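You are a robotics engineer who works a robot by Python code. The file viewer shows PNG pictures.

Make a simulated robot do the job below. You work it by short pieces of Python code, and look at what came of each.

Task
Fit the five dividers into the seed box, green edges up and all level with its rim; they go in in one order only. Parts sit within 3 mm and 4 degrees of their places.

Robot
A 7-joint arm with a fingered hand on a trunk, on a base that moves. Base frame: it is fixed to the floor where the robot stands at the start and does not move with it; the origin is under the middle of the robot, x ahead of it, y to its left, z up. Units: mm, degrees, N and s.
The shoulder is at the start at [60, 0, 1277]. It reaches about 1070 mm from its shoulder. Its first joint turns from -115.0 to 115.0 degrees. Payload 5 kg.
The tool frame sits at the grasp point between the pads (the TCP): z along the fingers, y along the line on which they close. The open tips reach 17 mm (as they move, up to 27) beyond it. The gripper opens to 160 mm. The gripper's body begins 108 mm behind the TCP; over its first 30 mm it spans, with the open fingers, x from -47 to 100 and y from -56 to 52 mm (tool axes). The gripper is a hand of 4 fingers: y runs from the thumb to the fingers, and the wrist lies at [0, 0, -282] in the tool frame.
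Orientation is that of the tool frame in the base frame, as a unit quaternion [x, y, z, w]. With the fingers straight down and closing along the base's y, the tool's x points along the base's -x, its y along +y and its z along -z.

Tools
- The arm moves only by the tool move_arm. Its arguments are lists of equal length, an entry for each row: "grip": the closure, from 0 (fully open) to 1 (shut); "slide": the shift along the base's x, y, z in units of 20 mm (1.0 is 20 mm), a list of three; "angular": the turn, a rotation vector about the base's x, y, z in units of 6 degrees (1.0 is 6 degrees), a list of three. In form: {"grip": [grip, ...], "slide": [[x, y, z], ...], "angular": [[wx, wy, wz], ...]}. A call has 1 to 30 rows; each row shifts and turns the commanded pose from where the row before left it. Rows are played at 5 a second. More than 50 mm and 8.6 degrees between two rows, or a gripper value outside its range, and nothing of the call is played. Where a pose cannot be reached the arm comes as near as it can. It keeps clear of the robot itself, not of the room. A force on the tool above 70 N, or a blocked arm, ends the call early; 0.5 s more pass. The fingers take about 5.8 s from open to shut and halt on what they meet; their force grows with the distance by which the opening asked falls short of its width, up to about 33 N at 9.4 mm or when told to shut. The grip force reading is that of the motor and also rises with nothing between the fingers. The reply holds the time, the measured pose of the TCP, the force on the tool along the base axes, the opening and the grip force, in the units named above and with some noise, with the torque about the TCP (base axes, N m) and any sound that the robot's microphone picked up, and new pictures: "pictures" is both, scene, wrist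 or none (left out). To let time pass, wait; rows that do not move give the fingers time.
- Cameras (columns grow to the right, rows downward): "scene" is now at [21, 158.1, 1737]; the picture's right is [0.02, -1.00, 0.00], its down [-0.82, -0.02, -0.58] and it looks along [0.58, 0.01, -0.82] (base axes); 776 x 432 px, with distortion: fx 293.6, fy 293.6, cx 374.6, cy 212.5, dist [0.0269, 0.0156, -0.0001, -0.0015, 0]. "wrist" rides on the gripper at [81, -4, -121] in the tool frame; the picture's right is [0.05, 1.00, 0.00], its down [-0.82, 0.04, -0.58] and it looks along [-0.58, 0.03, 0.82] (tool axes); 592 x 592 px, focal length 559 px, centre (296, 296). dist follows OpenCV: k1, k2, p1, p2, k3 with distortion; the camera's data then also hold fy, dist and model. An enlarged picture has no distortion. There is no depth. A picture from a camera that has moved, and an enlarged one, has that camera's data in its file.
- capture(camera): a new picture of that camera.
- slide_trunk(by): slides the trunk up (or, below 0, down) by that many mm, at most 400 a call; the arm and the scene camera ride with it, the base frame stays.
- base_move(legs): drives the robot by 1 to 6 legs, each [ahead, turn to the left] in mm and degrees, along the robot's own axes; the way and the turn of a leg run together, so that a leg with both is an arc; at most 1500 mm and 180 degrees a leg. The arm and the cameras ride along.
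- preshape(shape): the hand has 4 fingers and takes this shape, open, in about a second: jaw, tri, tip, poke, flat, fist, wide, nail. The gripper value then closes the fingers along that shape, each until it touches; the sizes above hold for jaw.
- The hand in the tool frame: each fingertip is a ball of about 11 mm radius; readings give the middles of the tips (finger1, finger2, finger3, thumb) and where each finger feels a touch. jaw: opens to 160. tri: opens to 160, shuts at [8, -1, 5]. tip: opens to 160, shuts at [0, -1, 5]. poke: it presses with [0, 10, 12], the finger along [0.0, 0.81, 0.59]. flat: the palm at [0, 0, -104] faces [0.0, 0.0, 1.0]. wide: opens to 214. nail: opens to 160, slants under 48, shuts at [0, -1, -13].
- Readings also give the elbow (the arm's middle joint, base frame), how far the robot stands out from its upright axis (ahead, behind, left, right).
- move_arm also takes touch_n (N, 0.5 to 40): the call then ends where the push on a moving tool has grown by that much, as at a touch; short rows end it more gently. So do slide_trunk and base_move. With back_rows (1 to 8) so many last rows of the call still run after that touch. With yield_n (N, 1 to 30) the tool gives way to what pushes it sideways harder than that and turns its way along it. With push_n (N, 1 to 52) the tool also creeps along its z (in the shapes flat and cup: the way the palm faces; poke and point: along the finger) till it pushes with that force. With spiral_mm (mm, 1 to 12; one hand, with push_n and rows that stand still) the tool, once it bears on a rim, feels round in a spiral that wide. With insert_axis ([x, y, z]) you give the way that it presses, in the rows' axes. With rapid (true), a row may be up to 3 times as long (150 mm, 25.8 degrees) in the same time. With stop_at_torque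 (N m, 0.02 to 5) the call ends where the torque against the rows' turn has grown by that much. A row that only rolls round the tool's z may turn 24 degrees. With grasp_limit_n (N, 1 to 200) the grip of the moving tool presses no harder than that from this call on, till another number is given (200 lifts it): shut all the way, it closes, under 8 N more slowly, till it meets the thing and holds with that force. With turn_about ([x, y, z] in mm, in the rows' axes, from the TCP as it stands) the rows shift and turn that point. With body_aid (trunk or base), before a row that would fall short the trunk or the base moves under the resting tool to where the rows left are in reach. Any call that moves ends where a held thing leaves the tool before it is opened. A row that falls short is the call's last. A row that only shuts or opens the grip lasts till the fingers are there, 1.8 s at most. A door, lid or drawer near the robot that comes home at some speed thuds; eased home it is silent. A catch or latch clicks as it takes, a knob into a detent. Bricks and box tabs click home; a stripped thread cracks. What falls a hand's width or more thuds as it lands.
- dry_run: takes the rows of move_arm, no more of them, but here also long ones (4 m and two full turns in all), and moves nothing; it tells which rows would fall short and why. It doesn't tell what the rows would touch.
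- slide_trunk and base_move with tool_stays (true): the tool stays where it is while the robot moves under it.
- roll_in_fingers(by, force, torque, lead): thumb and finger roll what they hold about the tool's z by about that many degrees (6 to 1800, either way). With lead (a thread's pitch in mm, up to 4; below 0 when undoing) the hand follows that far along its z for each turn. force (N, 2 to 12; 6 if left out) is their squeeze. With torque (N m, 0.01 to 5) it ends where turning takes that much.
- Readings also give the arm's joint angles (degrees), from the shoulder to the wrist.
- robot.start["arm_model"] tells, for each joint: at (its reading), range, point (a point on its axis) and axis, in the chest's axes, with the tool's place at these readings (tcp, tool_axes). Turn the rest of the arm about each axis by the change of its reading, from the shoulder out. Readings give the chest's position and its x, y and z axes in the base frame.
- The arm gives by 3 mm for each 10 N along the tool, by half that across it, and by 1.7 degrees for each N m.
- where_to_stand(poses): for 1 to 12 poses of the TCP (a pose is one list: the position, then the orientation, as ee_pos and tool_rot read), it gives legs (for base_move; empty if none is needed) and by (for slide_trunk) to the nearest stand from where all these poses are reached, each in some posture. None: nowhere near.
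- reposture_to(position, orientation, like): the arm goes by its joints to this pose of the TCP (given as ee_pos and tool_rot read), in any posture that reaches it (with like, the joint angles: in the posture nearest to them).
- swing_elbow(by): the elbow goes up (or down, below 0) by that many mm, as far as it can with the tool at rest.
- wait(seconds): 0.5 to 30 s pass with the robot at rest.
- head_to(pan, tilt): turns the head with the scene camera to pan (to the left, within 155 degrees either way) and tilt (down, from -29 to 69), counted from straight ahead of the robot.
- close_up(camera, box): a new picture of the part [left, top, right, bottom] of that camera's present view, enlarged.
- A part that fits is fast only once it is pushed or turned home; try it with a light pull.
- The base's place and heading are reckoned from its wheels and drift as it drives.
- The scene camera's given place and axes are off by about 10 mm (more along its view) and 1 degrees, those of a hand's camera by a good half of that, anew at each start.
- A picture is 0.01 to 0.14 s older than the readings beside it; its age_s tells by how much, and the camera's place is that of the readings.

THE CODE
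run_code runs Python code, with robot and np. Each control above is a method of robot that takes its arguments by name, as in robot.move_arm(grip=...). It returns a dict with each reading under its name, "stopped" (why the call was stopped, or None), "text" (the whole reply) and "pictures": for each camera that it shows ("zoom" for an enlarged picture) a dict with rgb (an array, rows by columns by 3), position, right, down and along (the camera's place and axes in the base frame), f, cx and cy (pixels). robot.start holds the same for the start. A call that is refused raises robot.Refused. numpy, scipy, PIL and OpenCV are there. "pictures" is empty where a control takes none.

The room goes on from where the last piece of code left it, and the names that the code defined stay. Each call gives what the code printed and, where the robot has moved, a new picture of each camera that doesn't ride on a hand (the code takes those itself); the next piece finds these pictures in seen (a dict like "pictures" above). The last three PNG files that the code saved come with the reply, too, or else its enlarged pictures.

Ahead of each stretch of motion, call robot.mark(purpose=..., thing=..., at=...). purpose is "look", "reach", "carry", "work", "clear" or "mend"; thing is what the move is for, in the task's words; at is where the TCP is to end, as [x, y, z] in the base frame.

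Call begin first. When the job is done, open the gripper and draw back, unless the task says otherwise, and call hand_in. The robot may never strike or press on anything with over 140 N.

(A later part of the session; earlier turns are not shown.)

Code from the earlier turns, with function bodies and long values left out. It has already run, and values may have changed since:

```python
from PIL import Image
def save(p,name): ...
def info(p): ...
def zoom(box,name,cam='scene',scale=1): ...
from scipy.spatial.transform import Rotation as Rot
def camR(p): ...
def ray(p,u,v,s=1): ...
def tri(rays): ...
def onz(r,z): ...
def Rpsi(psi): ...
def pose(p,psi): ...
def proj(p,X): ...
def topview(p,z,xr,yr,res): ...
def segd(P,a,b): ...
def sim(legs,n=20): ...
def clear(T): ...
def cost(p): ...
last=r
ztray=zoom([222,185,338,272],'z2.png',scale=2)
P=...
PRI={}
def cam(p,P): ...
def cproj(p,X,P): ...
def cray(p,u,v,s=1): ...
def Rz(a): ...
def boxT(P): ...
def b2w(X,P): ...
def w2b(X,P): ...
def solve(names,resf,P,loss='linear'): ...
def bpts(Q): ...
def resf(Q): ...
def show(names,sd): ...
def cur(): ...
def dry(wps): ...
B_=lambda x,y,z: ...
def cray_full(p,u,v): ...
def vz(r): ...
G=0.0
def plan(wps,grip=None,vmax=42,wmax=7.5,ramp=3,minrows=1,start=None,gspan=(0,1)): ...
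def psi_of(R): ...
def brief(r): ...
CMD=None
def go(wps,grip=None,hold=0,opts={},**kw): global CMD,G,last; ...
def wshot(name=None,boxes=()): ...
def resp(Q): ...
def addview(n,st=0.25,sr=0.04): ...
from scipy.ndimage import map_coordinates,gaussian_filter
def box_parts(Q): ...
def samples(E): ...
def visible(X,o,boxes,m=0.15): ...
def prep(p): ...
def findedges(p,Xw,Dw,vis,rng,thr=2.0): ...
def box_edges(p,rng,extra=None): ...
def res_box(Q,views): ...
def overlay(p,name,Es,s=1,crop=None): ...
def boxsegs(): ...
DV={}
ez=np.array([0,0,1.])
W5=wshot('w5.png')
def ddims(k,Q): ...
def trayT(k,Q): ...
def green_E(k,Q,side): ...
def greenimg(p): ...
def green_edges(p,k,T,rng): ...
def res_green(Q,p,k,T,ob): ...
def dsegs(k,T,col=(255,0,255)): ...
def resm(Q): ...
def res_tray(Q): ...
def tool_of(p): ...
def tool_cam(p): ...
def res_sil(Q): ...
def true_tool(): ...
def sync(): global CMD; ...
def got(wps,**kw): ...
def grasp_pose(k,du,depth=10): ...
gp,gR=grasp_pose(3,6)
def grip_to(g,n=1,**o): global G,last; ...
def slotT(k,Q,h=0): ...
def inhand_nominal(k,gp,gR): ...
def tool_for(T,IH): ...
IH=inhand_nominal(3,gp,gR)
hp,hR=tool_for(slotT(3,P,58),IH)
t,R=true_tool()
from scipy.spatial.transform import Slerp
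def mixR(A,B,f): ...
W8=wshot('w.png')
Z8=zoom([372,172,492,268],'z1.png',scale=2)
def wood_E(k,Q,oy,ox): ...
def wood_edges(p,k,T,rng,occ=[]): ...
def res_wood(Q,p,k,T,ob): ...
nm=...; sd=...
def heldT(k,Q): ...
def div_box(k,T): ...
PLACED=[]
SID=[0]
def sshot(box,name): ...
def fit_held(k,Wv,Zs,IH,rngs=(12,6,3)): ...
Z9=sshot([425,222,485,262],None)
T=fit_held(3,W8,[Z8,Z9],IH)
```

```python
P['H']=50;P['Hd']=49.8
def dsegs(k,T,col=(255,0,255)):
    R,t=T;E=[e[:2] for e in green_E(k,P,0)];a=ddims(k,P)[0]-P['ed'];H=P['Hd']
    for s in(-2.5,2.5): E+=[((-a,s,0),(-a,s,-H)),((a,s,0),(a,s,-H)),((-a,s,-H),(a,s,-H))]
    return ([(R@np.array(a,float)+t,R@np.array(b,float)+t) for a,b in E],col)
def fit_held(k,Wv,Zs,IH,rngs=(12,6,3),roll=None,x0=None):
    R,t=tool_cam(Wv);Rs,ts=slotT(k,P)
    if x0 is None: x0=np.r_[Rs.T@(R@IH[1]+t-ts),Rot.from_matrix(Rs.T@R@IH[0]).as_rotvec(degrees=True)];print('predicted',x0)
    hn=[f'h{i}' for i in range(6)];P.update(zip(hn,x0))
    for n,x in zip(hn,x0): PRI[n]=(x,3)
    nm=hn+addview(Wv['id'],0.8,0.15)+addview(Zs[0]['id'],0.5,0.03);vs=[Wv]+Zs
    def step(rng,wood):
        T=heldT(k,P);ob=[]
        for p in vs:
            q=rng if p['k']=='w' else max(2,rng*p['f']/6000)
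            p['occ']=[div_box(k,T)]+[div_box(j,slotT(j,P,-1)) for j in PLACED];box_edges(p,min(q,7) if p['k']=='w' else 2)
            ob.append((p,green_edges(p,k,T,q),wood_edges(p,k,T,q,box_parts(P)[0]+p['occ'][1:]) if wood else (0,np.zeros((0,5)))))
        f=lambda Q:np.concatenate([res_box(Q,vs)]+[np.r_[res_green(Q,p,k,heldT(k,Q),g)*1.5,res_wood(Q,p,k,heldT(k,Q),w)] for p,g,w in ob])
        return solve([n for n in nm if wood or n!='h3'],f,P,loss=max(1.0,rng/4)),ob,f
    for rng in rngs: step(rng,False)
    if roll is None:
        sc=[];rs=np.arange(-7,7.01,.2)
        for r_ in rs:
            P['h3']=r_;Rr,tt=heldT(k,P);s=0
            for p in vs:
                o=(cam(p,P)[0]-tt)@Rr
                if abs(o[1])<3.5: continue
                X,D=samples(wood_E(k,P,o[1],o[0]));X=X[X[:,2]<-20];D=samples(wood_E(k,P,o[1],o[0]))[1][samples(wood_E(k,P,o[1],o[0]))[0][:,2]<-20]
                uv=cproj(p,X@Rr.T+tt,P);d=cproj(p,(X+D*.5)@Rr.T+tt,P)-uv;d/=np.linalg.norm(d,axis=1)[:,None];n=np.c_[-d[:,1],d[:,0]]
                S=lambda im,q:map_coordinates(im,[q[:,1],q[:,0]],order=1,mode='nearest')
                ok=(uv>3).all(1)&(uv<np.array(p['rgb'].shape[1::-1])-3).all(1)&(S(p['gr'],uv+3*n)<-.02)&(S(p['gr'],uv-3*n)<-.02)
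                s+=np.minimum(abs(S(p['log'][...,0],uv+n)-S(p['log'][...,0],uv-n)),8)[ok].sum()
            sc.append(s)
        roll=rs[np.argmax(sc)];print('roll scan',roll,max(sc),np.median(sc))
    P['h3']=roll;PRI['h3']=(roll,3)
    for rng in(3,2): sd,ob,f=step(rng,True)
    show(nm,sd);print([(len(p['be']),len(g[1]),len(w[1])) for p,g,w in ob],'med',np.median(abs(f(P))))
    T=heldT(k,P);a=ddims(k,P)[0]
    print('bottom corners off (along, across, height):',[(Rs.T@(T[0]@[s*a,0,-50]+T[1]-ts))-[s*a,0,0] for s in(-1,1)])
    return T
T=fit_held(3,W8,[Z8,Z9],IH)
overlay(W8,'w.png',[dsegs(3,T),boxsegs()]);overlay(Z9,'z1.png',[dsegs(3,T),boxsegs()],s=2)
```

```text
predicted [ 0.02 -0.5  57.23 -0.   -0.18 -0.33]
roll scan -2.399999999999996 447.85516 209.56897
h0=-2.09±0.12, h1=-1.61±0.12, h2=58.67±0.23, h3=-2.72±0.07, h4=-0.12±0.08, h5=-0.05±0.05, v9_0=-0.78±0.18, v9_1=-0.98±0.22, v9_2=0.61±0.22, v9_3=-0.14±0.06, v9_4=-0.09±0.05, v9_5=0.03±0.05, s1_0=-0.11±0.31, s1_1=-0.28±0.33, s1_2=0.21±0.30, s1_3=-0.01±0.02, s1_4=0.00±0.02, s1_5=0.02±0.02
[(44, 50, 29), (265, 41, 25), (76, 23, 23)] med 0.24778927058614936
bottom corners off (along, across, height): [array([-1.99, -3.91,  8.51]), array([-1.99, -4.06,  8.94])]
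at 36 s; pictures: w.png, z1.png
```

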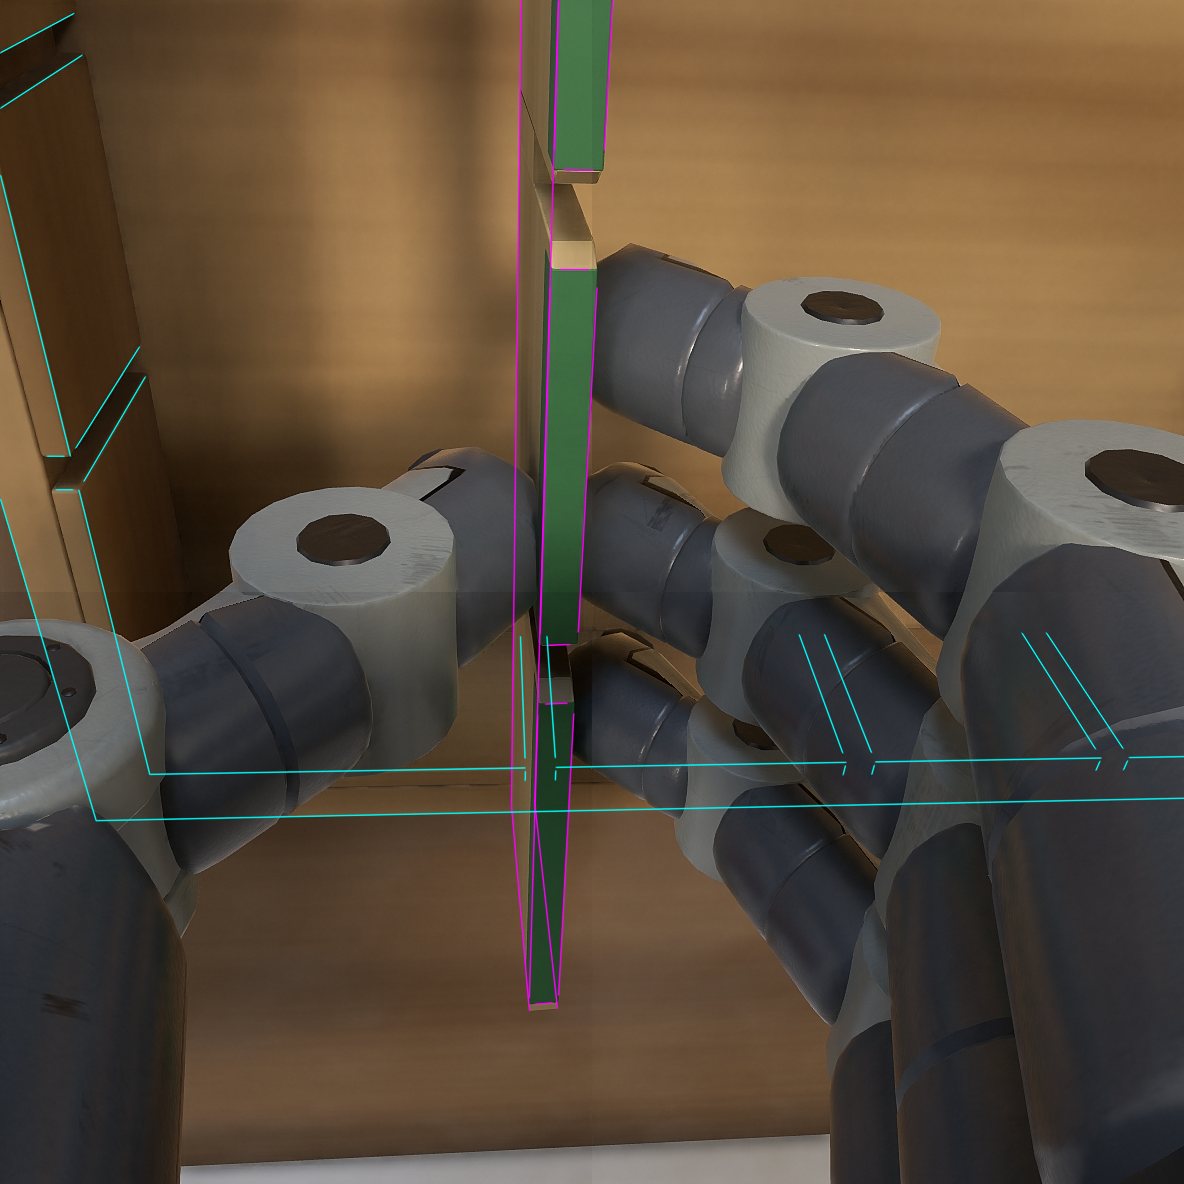

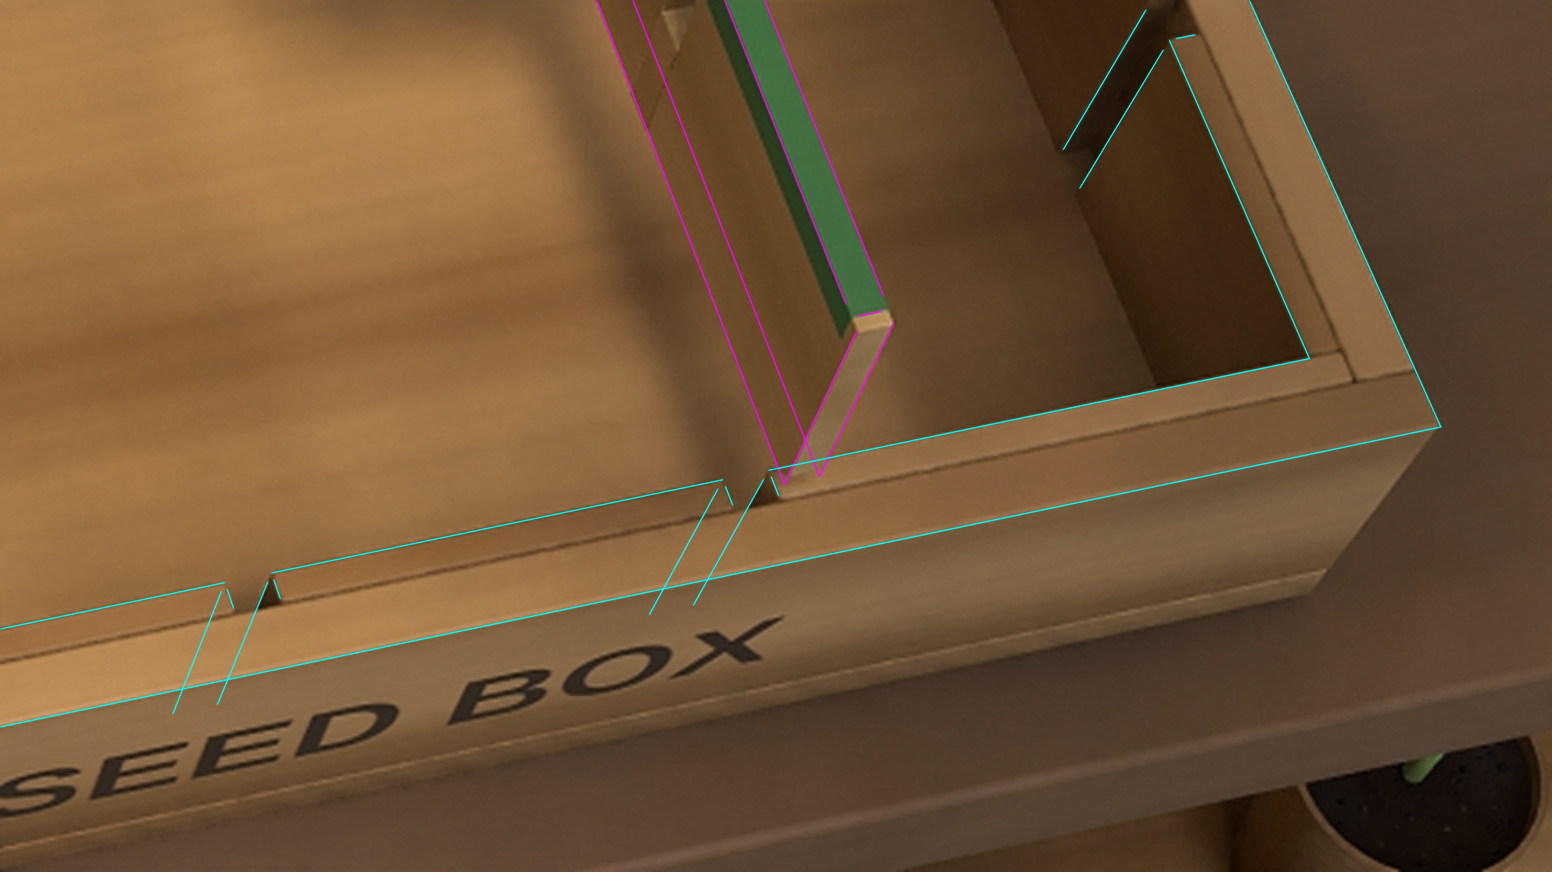

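```python
def corrected(k,T,h):
    Rt,tt=slotT(k,P,h);dR=Rt@T[0].T
    return dR@(CMD[0]-T[1])+tt,Rot.from_matrix(dR)*CMD[1]
def measure(k,h,boxes,x0=None,**kw):
    Wv=wshot();SID[0]+=1;Zs=[sshot(b,None) for b in boxes]
    T=fit_held(k,Wv,Zs,IH,x0=np.array([0,0,h,0,0,0.]) if x0 is None else np.array(x0,float),**kw)
    overlay(Wv,'w.png',[dsegs(k,T),boxsegs()])
    for i,z in enumerate(Zs[1:][-2:] or Zs): overlay(z,f'z{i+1}.png',[dsegs(k,T),boxsegs()],s=2)
    global LW,LZ;LW,LZ=Wv,Zs
    return T
go([corrected(3,T,52.5)],vmax=3,wmax=1,ramp=1,hold=2)
BX=[[372,172,492,268],[425,222,485,262]]
T=measure(3,52.5,BX)
```

```text
t 37.4 pos [725.9, -33.9, 966.3] ypr [24.72  2.94  5.93] F [0.2, 0.4, -0.5] T [0.01, -0.02, -0.01] w 1.1 gf 22.0 stop None
  mean force: [-0.12, 0.18, -0.23] | fingertips: [[30.9, 11.0, 6.2], [-0.7, 10.4, 6.5], [-30.4, 9.9, 6.0], [0.2, -13.2, 3.9]] | touch: [[30.0, 1.9, 4.4], [0.2, 2.3, 4.4], [-30.0, 1.8, 5.2], [-0.2, -3.1, 4.3]] | joint angles: [32.1, 37.3, 31.0, 120.7, -33.3, 36.4, -101.4] | joints allow a turn about the tool's z of: [360.0, -90.0]
roll scan 0.4000000000000066 529.0816 202.94093
h0=-1.12±0.13, h1=0.76±0.11, h2=53.67±0.25, h3=0.26±0.07, h4=0.08±0.08, h5=0.17±0.04, v10_0=-0.94±0.20, v10_1=-0.19±0.23, v10_2=0.21±0.24, v10_3=0.10±0.06, v10_4=-0.16±0.06, v10_5=0.02±0.05, s2_0=0.06±0.30, s2_1=-0.18±0.33, s2_2=0.07±0.30, s2_3=-0.01±0.02, s2_4=0.00±0.02, s2_5=0.02±0.02
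[(37, 50, 29), (265, 41, 25), (76, 24, 23)] med 0.23573803685120343
bottom corners off (along, across, height): [array([-1.2 ,  0.68,  3.81]), array([-1.2 ,  1.29,  3.52])]
at 37 s; pictures: scene, w.png, z1.png
```

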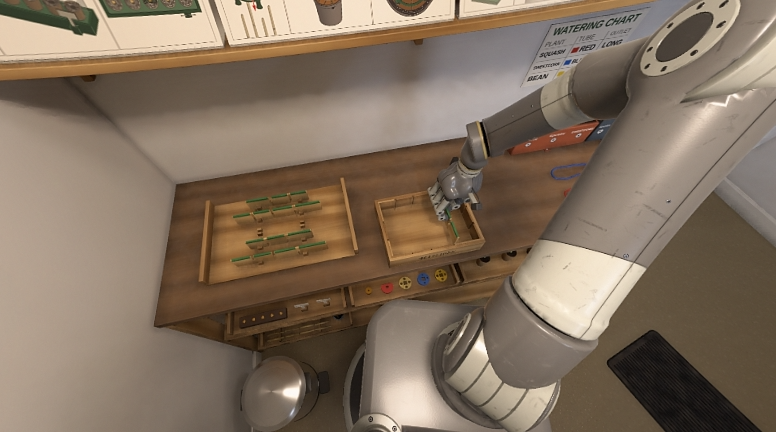

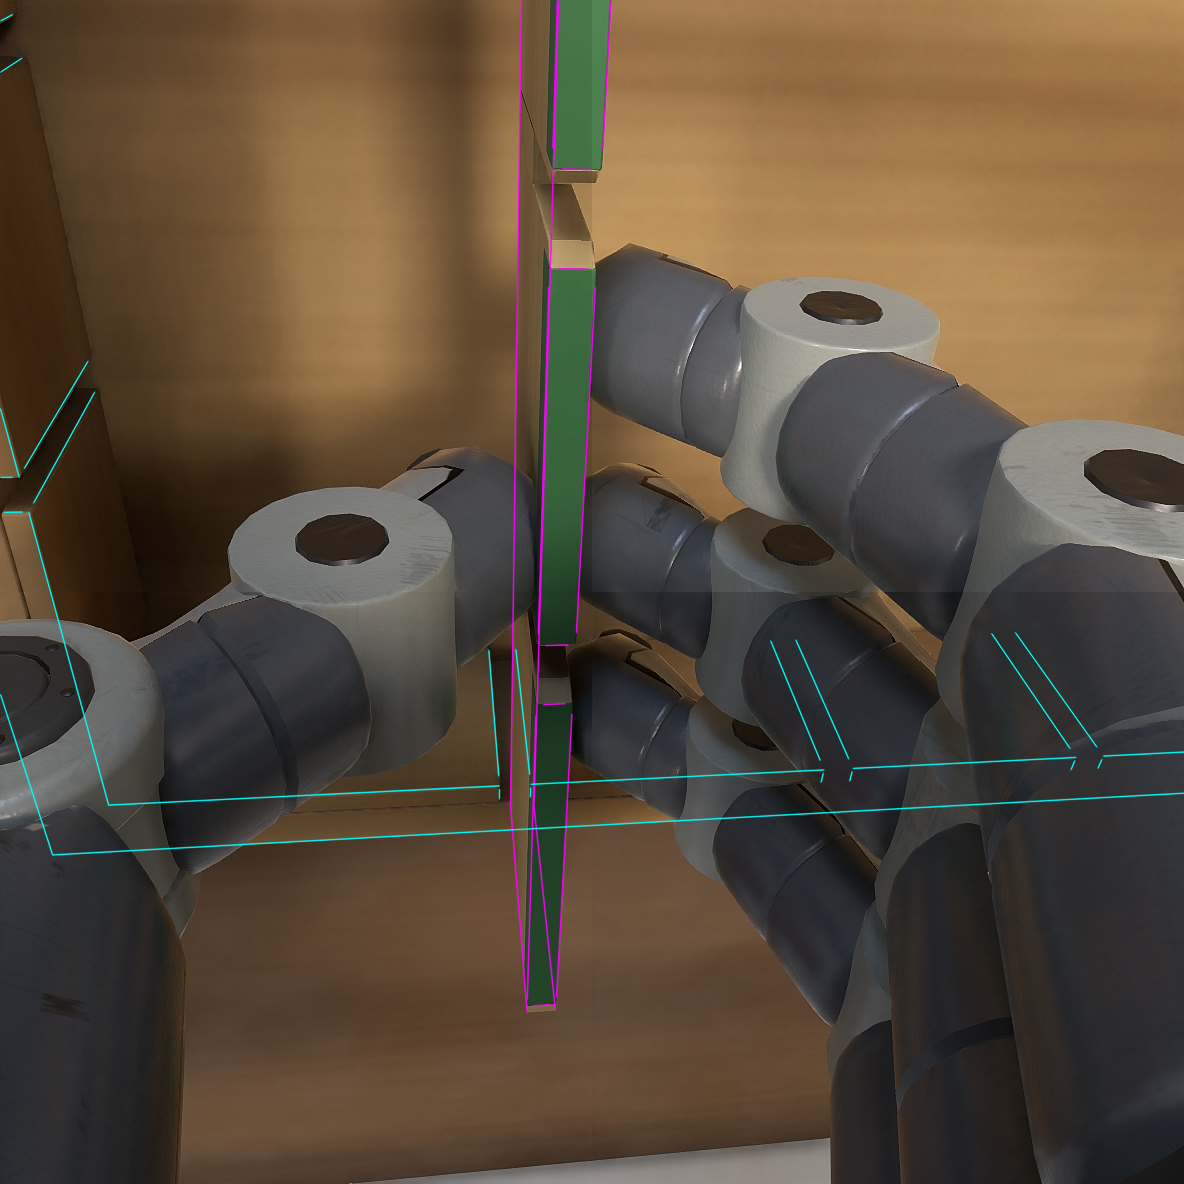

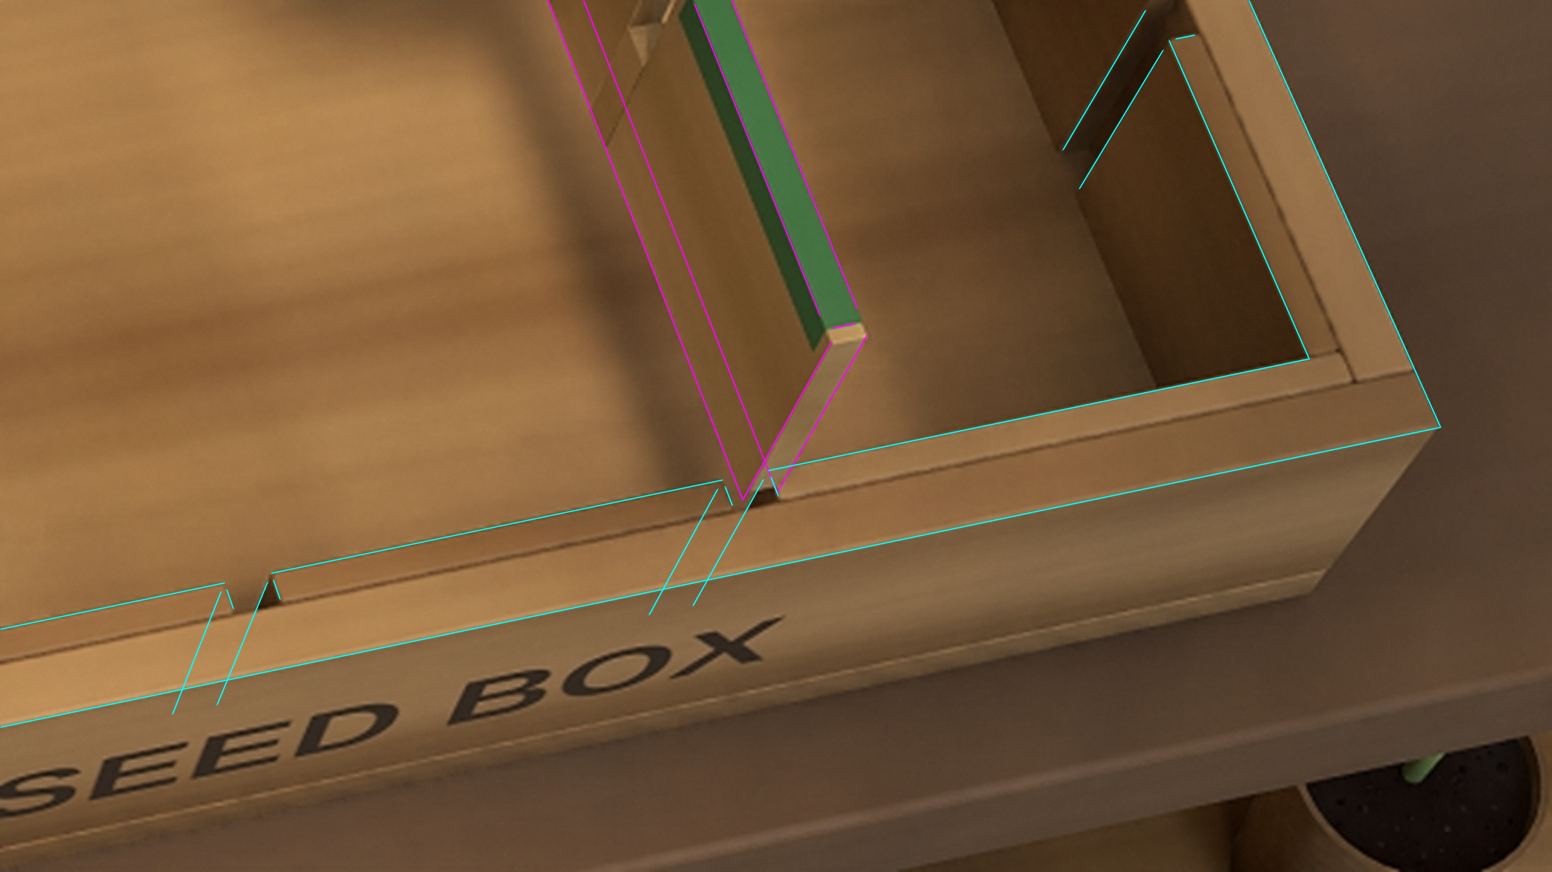

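```python
go([corrected(3,T,51),corrected(3,T,38)],vmax=2.5,wmax=1,ramp=1,opts=dict(touch_n=4))
T=measure(3,38 if not last['stopped'] else 49,BX)
```

```text
t 39.5 pos [728.3, -34.6, 955.0] ypr [24.75  2.19  6.21] F [-1.5, -0.9, 0.6] T [0.02, 0.0, 0.02] w 1.1 gf 22.3 stop stopped in row 8: the force on the tool changed by as much as was asked; the commanded pose now lies on the row's line, as far along as the tool got
  fingertips: [[30.9, 11.0, 6.2], [-0.7, 10.4, 6.5], [-30.4, 9.9, 6.0], [0.2, -13.2, 3.9]] | touch: [[30.2, 2.2, 6.5], [-0.1, 2.4, 5.6], [-29.9, 2.6, 4.9], [0.3, -3.4, 5.8]] | joint angles: [31.6, 38.4, 30.1, 120.9, -33.8, 33.9, -100.2] | joints allow a turn about the tool's z of: [360.0, -90.0] | stopped in row 8: the force on the tool changed by as much as was asked; the commanded pose now lies on the row's line, as far along as the tool got
roll scan 0.4000000000000066 507.05276 239.78403
h0=-0.82±0.15, h1=-0.15±0.13, h2=43.60±0.28, h3=0.37±0.07, h4=-2.32±0.09, h5=-0.04±0.05, v11_0=-0.01±0.19, v11_1=-0.28±0.24, v11_2=-0.14±0.30, v11_3=0.01±0.07, v11_4=-0.07±0.06, v11_5=-0.13±0.05, s3_0=-0.39±0.31, s3_1=-0.05±0.33, s3_2=0.25±0.30, s3_3=0.01±0.02, s3_4=0.01±0.02, s3_5=-0.02±0.02
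[(29, 49, 31), (255, 42, 25), (72, 28, 24)] med 0.229766876450279
bottom corners off (along, across, height): [array([  1.28,   0.25, -10.4 ]), array([ 1.12,  0.08, -2.31])]
at 39 s; pictures: scene, w.png, z1.png
```

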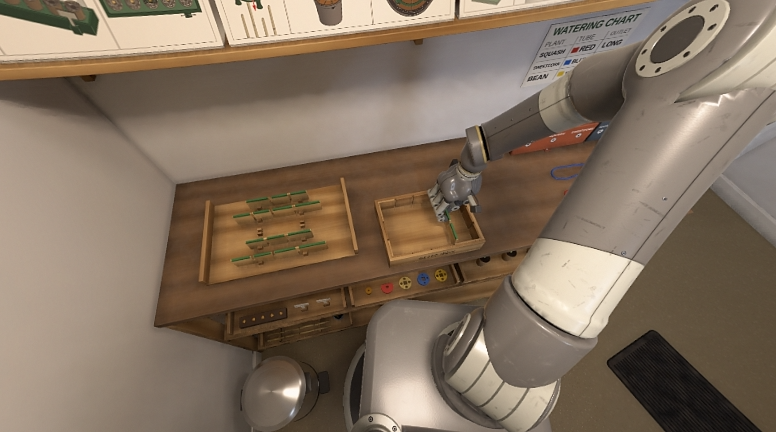

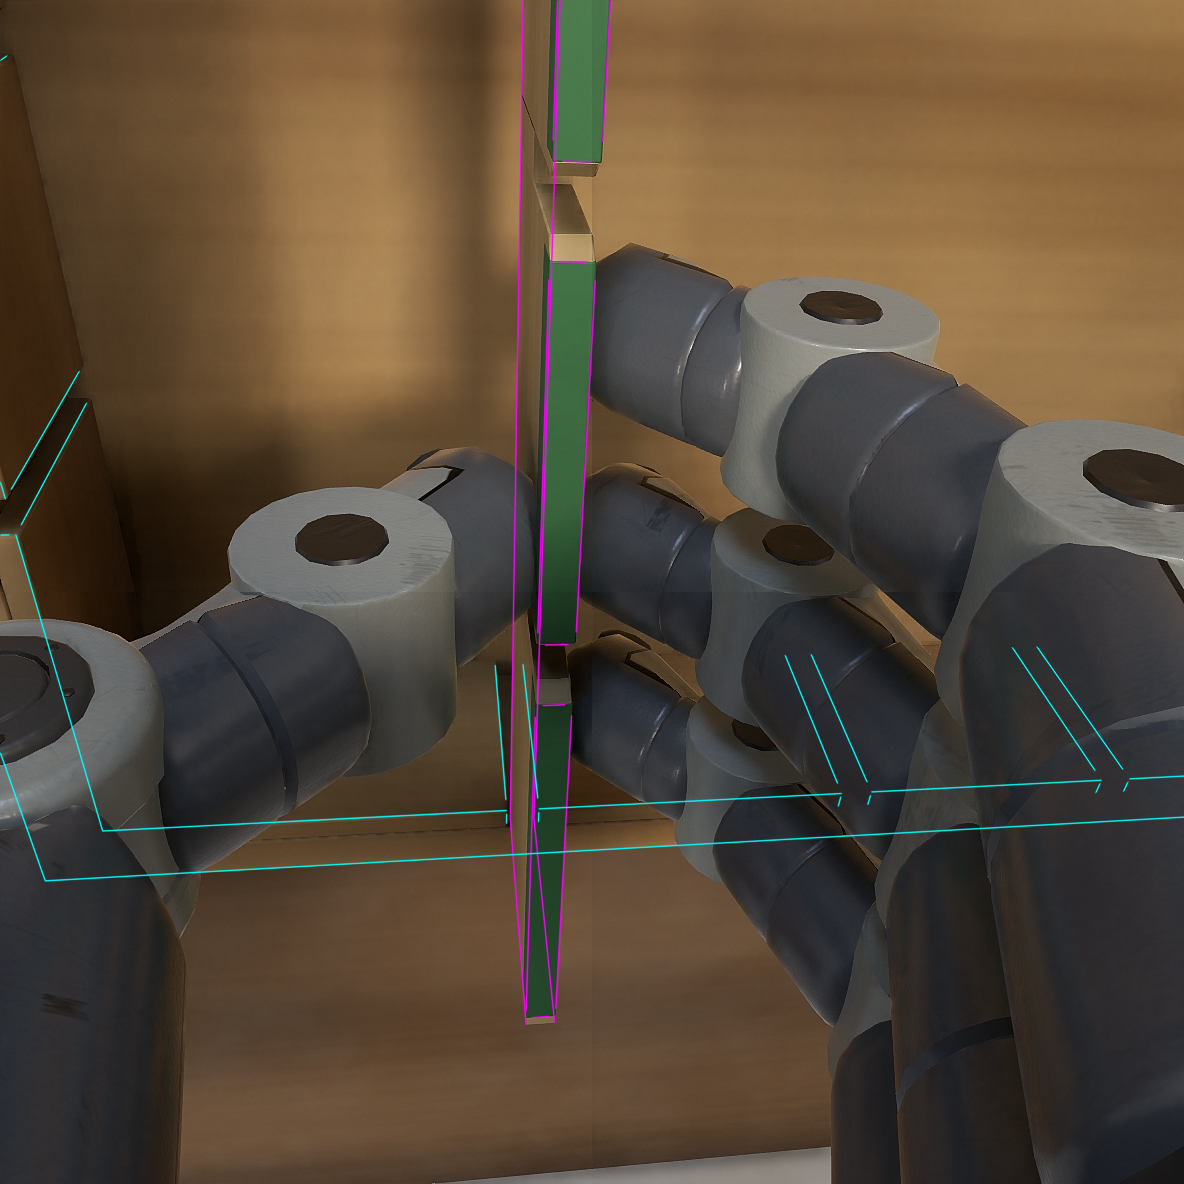

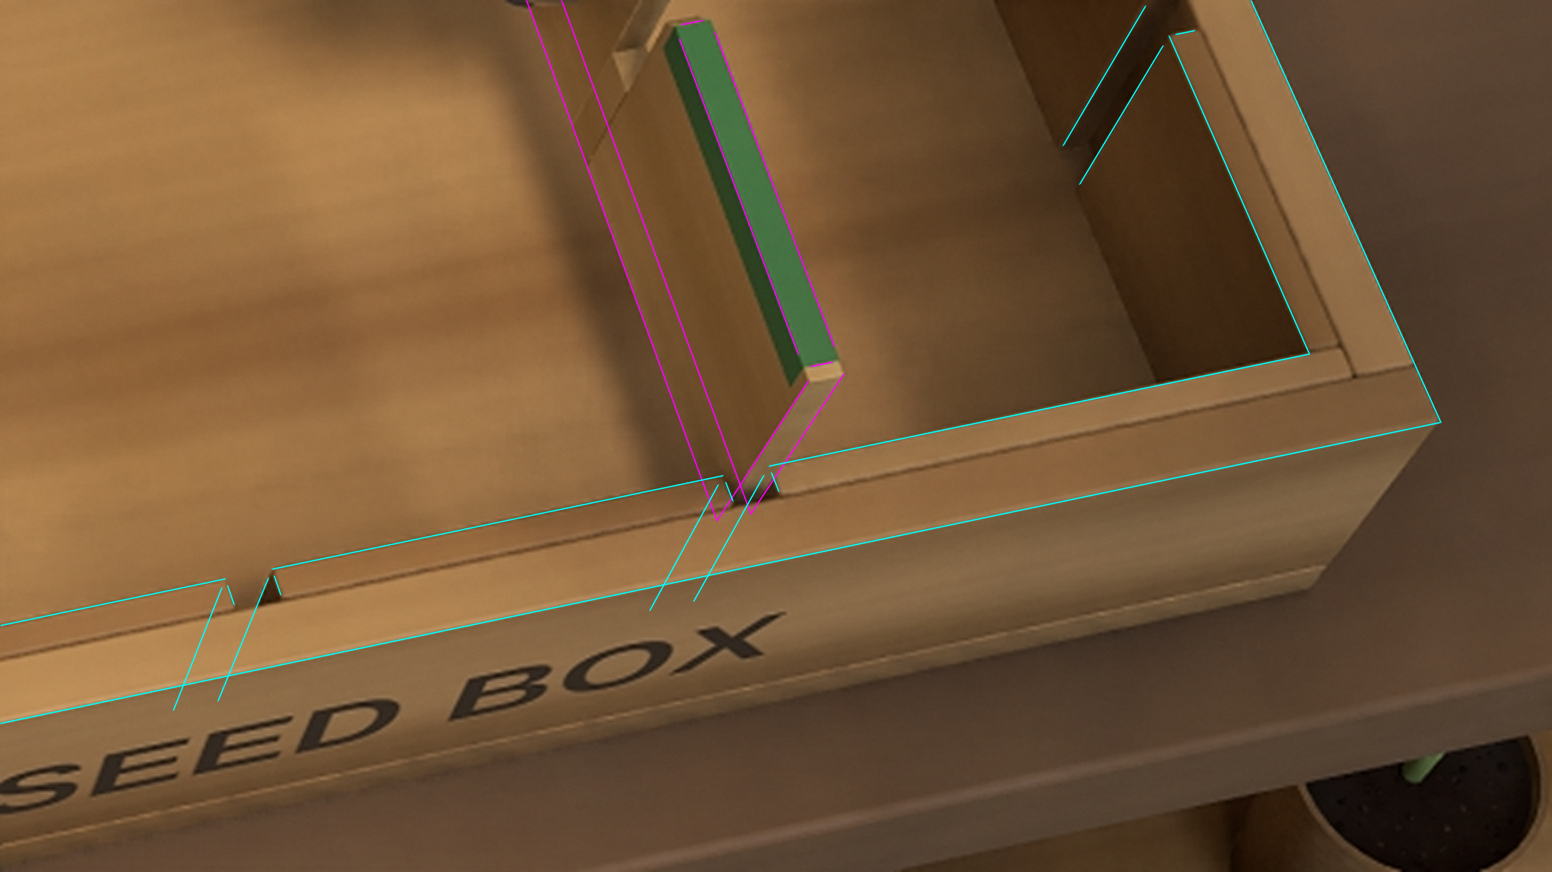

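```python
def track_box(Zs,k=None,T=None):
    for z in Zs: z['occ']=([div_box(k,T)] if k else [])+[div_box(j,slotT(j,P,-1)) for j in PLACED]
    for rng in(5,3,2):
        for z in Zs: box_edges(z,rng)
        solve(['bx','by','ba'],lambda Q:res_box(Q,Zs),P,loss=1.0)
    print('box %.2f %.2f %.2f'%(P['bx'],P['by'],P['ba']),np.median(abs(res_box(P,Zs))))
def measure(k,h,boxes,x0=None,**kw):
    Wv=wshot();SID[0]+=1;Zs=[sshot(b,None) for b in boxes]
    track_box(Zs[:1],k,slotT(k,P,h))
    T=fit_held(k,Wv,Zs,IH,x0=np.array([0,0,h,0,0,0.]) if x0 is None else np.array(x0,float),**kw)
    overlay(Wv,'w.png',[dsegs(k,T),boxsegs()])
    for i,z in enumerate(Zs[1:][-2:] or Zs): overlay(z,f'z{i+1}.png',[dsegs(k,T),boxsegs()],s=2)
    global LW,LZ;LW,LZ=Wv,Zs
    return T
CMD=cur();ax=slotT(3,P)[0][:,0]
a,b=corrected(3,T,38)
go([(CMD[0]-1.0*ax,CMD[1]),(a-0.4*ax,b),(a-0.4*ax-10*ez,b)],vmax=2.5,wmax=0.8,ramp=1,opts=dict(touch_n=5))
T=measure(3,28 if not last['stopped'] else 38+last['ee_pos'][2]-a[2],BX)
```

```text
t 41.8 pos [727.3, -34.3, 937.7] ypr [24.57  4.76  4.6 ] F [2.2, -0.6, 0.9] T [-0.02, -0.03, -0.02] w 1.2 gf 22.3 stop None
  fingertips: [[30.9, 11.0, 6.2], [-0.7, 10.4, 6.5], [-30.4, 9.9, 6.0], [0.2, -13.2, 3.9]] | touch: [[29.8, 1.9, 4.4], [0.1, 2.0, 5.9], [-30.7, 1.9, 5.3], [-0.2, -2.5, 5.1]] | joint angles: [28.5, 41.3, 27.9, 118.4, -35.4, 36.1, -99.0] | joints allow a turn about the tool's z of: [360.0, -90.0]
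box 700.37 8.21 -65.09 0.045360617703866665
roll scan -0.19999999999999396 430.29126 307.39404
h0=-0.28±0.15, h1=0.91±0.11, h2=26.42±0.26, h3=-0.24±0.07, h4=0.81±0.09, h5=0.03±0.05, v12_0=-0.64±0.20, v12_1=-1.01±0.22, v12_2=-0.19±0.26, v12_3=-0.00±0.07, v12_4=-0.10±0.07, v12_5=-0.08±0.05, s4_0=-0.07±0.31, s4_1=-0.02±0.33, s4_2=0.17±0.30, s4_3=0.00±0.02, s4_4=0.00±0.02, s4_5=-0.00±0.02
[(33, 49, 31), (247, 40, 19), (73, 29, 20)] med 0.24600888655989034
bottom corners off (along, across, height): [array([ -0.98,   0.65, -22.15]), array([ -1.  ,   0.76, -24.99])]
at 42 s; pictures: scene, w.png, z1.png
```

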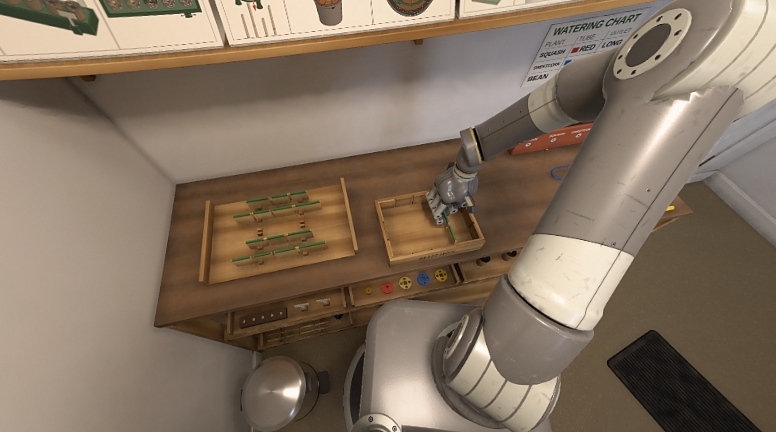

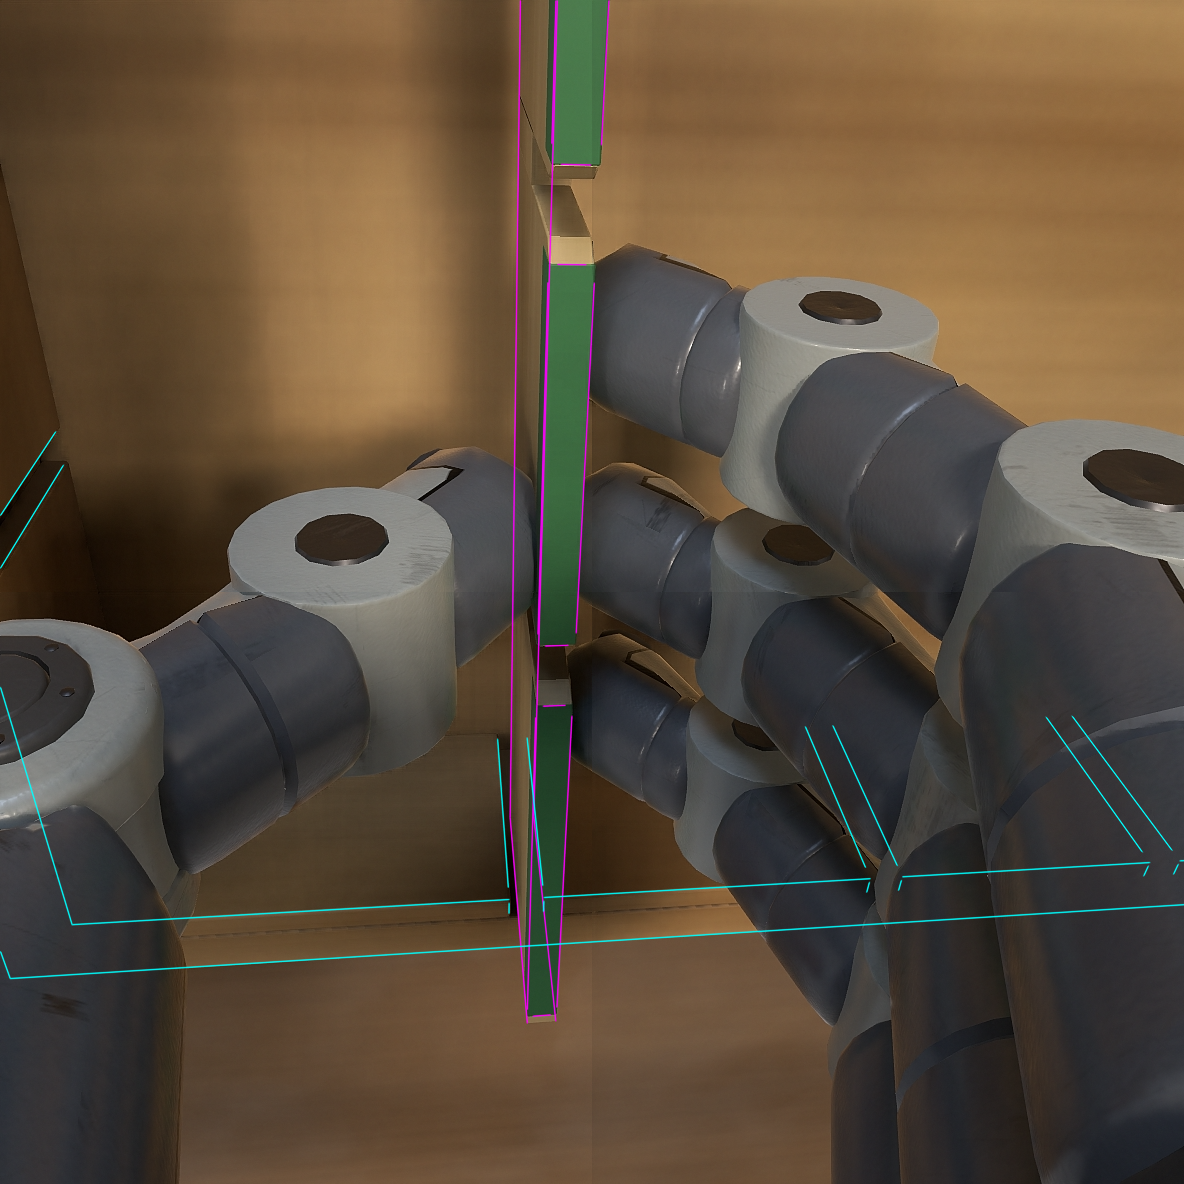

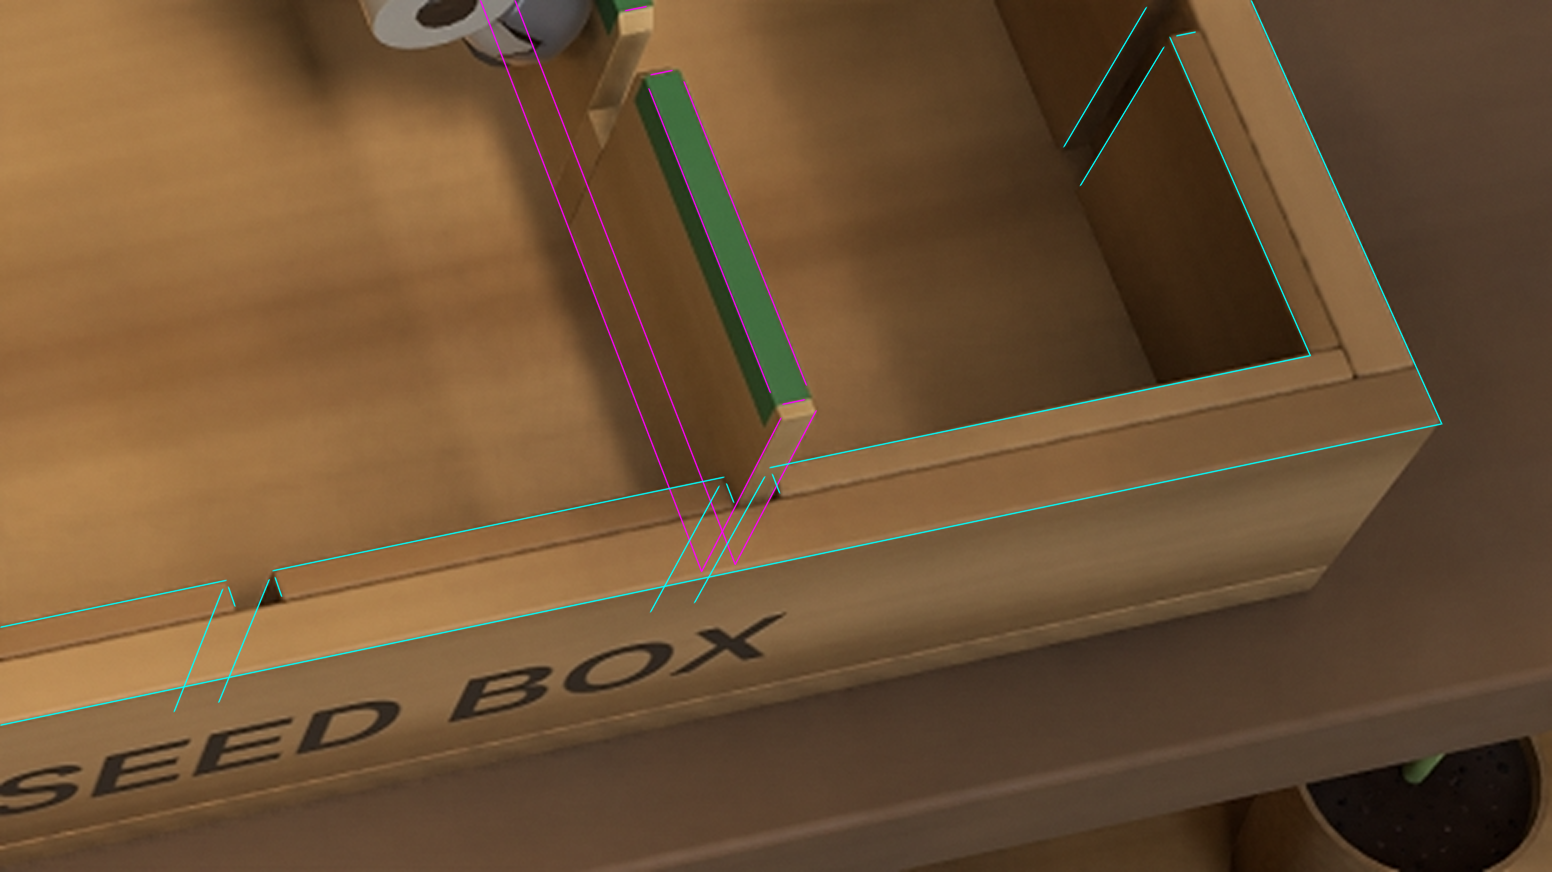

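```python
go([corrected(3,T,20),corrected(3,T,-1.5)],vmax=4,wmax=0.8,ramp=1,opts=dict(touch_n=6))
T=measure(3,0,BX,roll=0)
```

```text
t 44.2 pos [728.4, -34.3, 911.3] ypr [24.46  4.09  5.34] F [-0.2, -0.1, 0.1] T [-0.01, -0.02, 0.0] w 1.2 gf 22.1 stop stopped in row 8: the force on the tool changed by as much as was asked; the commanded pose now lies on the row's line, as far along as the tool got
  fingertips: [[30.9, 11.0, 6.2], [-0.7, 10.4, 6.5], [-30.4, 9.9, 6.0], [0.2, -13.2, 3.9]] | touch: [[30.3, 2.0, 4.8], [-0.6, 1.5, 5.1], [-30.6, 2.2, 4.5], [0.7, -3.5, 5.0]] | joint angles: [27.6, 44.4, 26.0, 118.1, -36.1, 32.0, -97.1] | joints allow a turn about the tool's z of: [360.0, -90.0] | stopped in row 8: the force on the tool changed by as much as was asked; the commanded pose now lies on the row's line, as far along as the tool got
box 700.28 8.17 -65.11 0.013851906311306407
h0=0.26±0.22, h1=-0.27±0.19, h2=0.79±0.37, h3=0.27±0.08, h4=0.25±0.13, h5=0.04±0.06, v13_0=0.02±0.19, v13_1=-0.38±0.26, v13_2=0.63±0.44, v13_3=-0.04±0.08, v13_4=-0.04±0.10, v13_5=-0.14±0.06, s5_0=-0.14±0.31, s5_1=-0.12±0.33, s5_2=0.19±0.30, s5_3=0.00±0.02, s5_4=0.00±0.02, s5_5=0.01±0.02
[(23, 50, 30), (241, 40, 10), (76, 35, 10)] med 0.24419995033302147
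bottom corners off (along, across, height): [array([  0.05,  -0.11, -48.78]), array([  0.05,   0.04, -49.64])]
at 44 s; pictures: scene, w.png, z1.png
```

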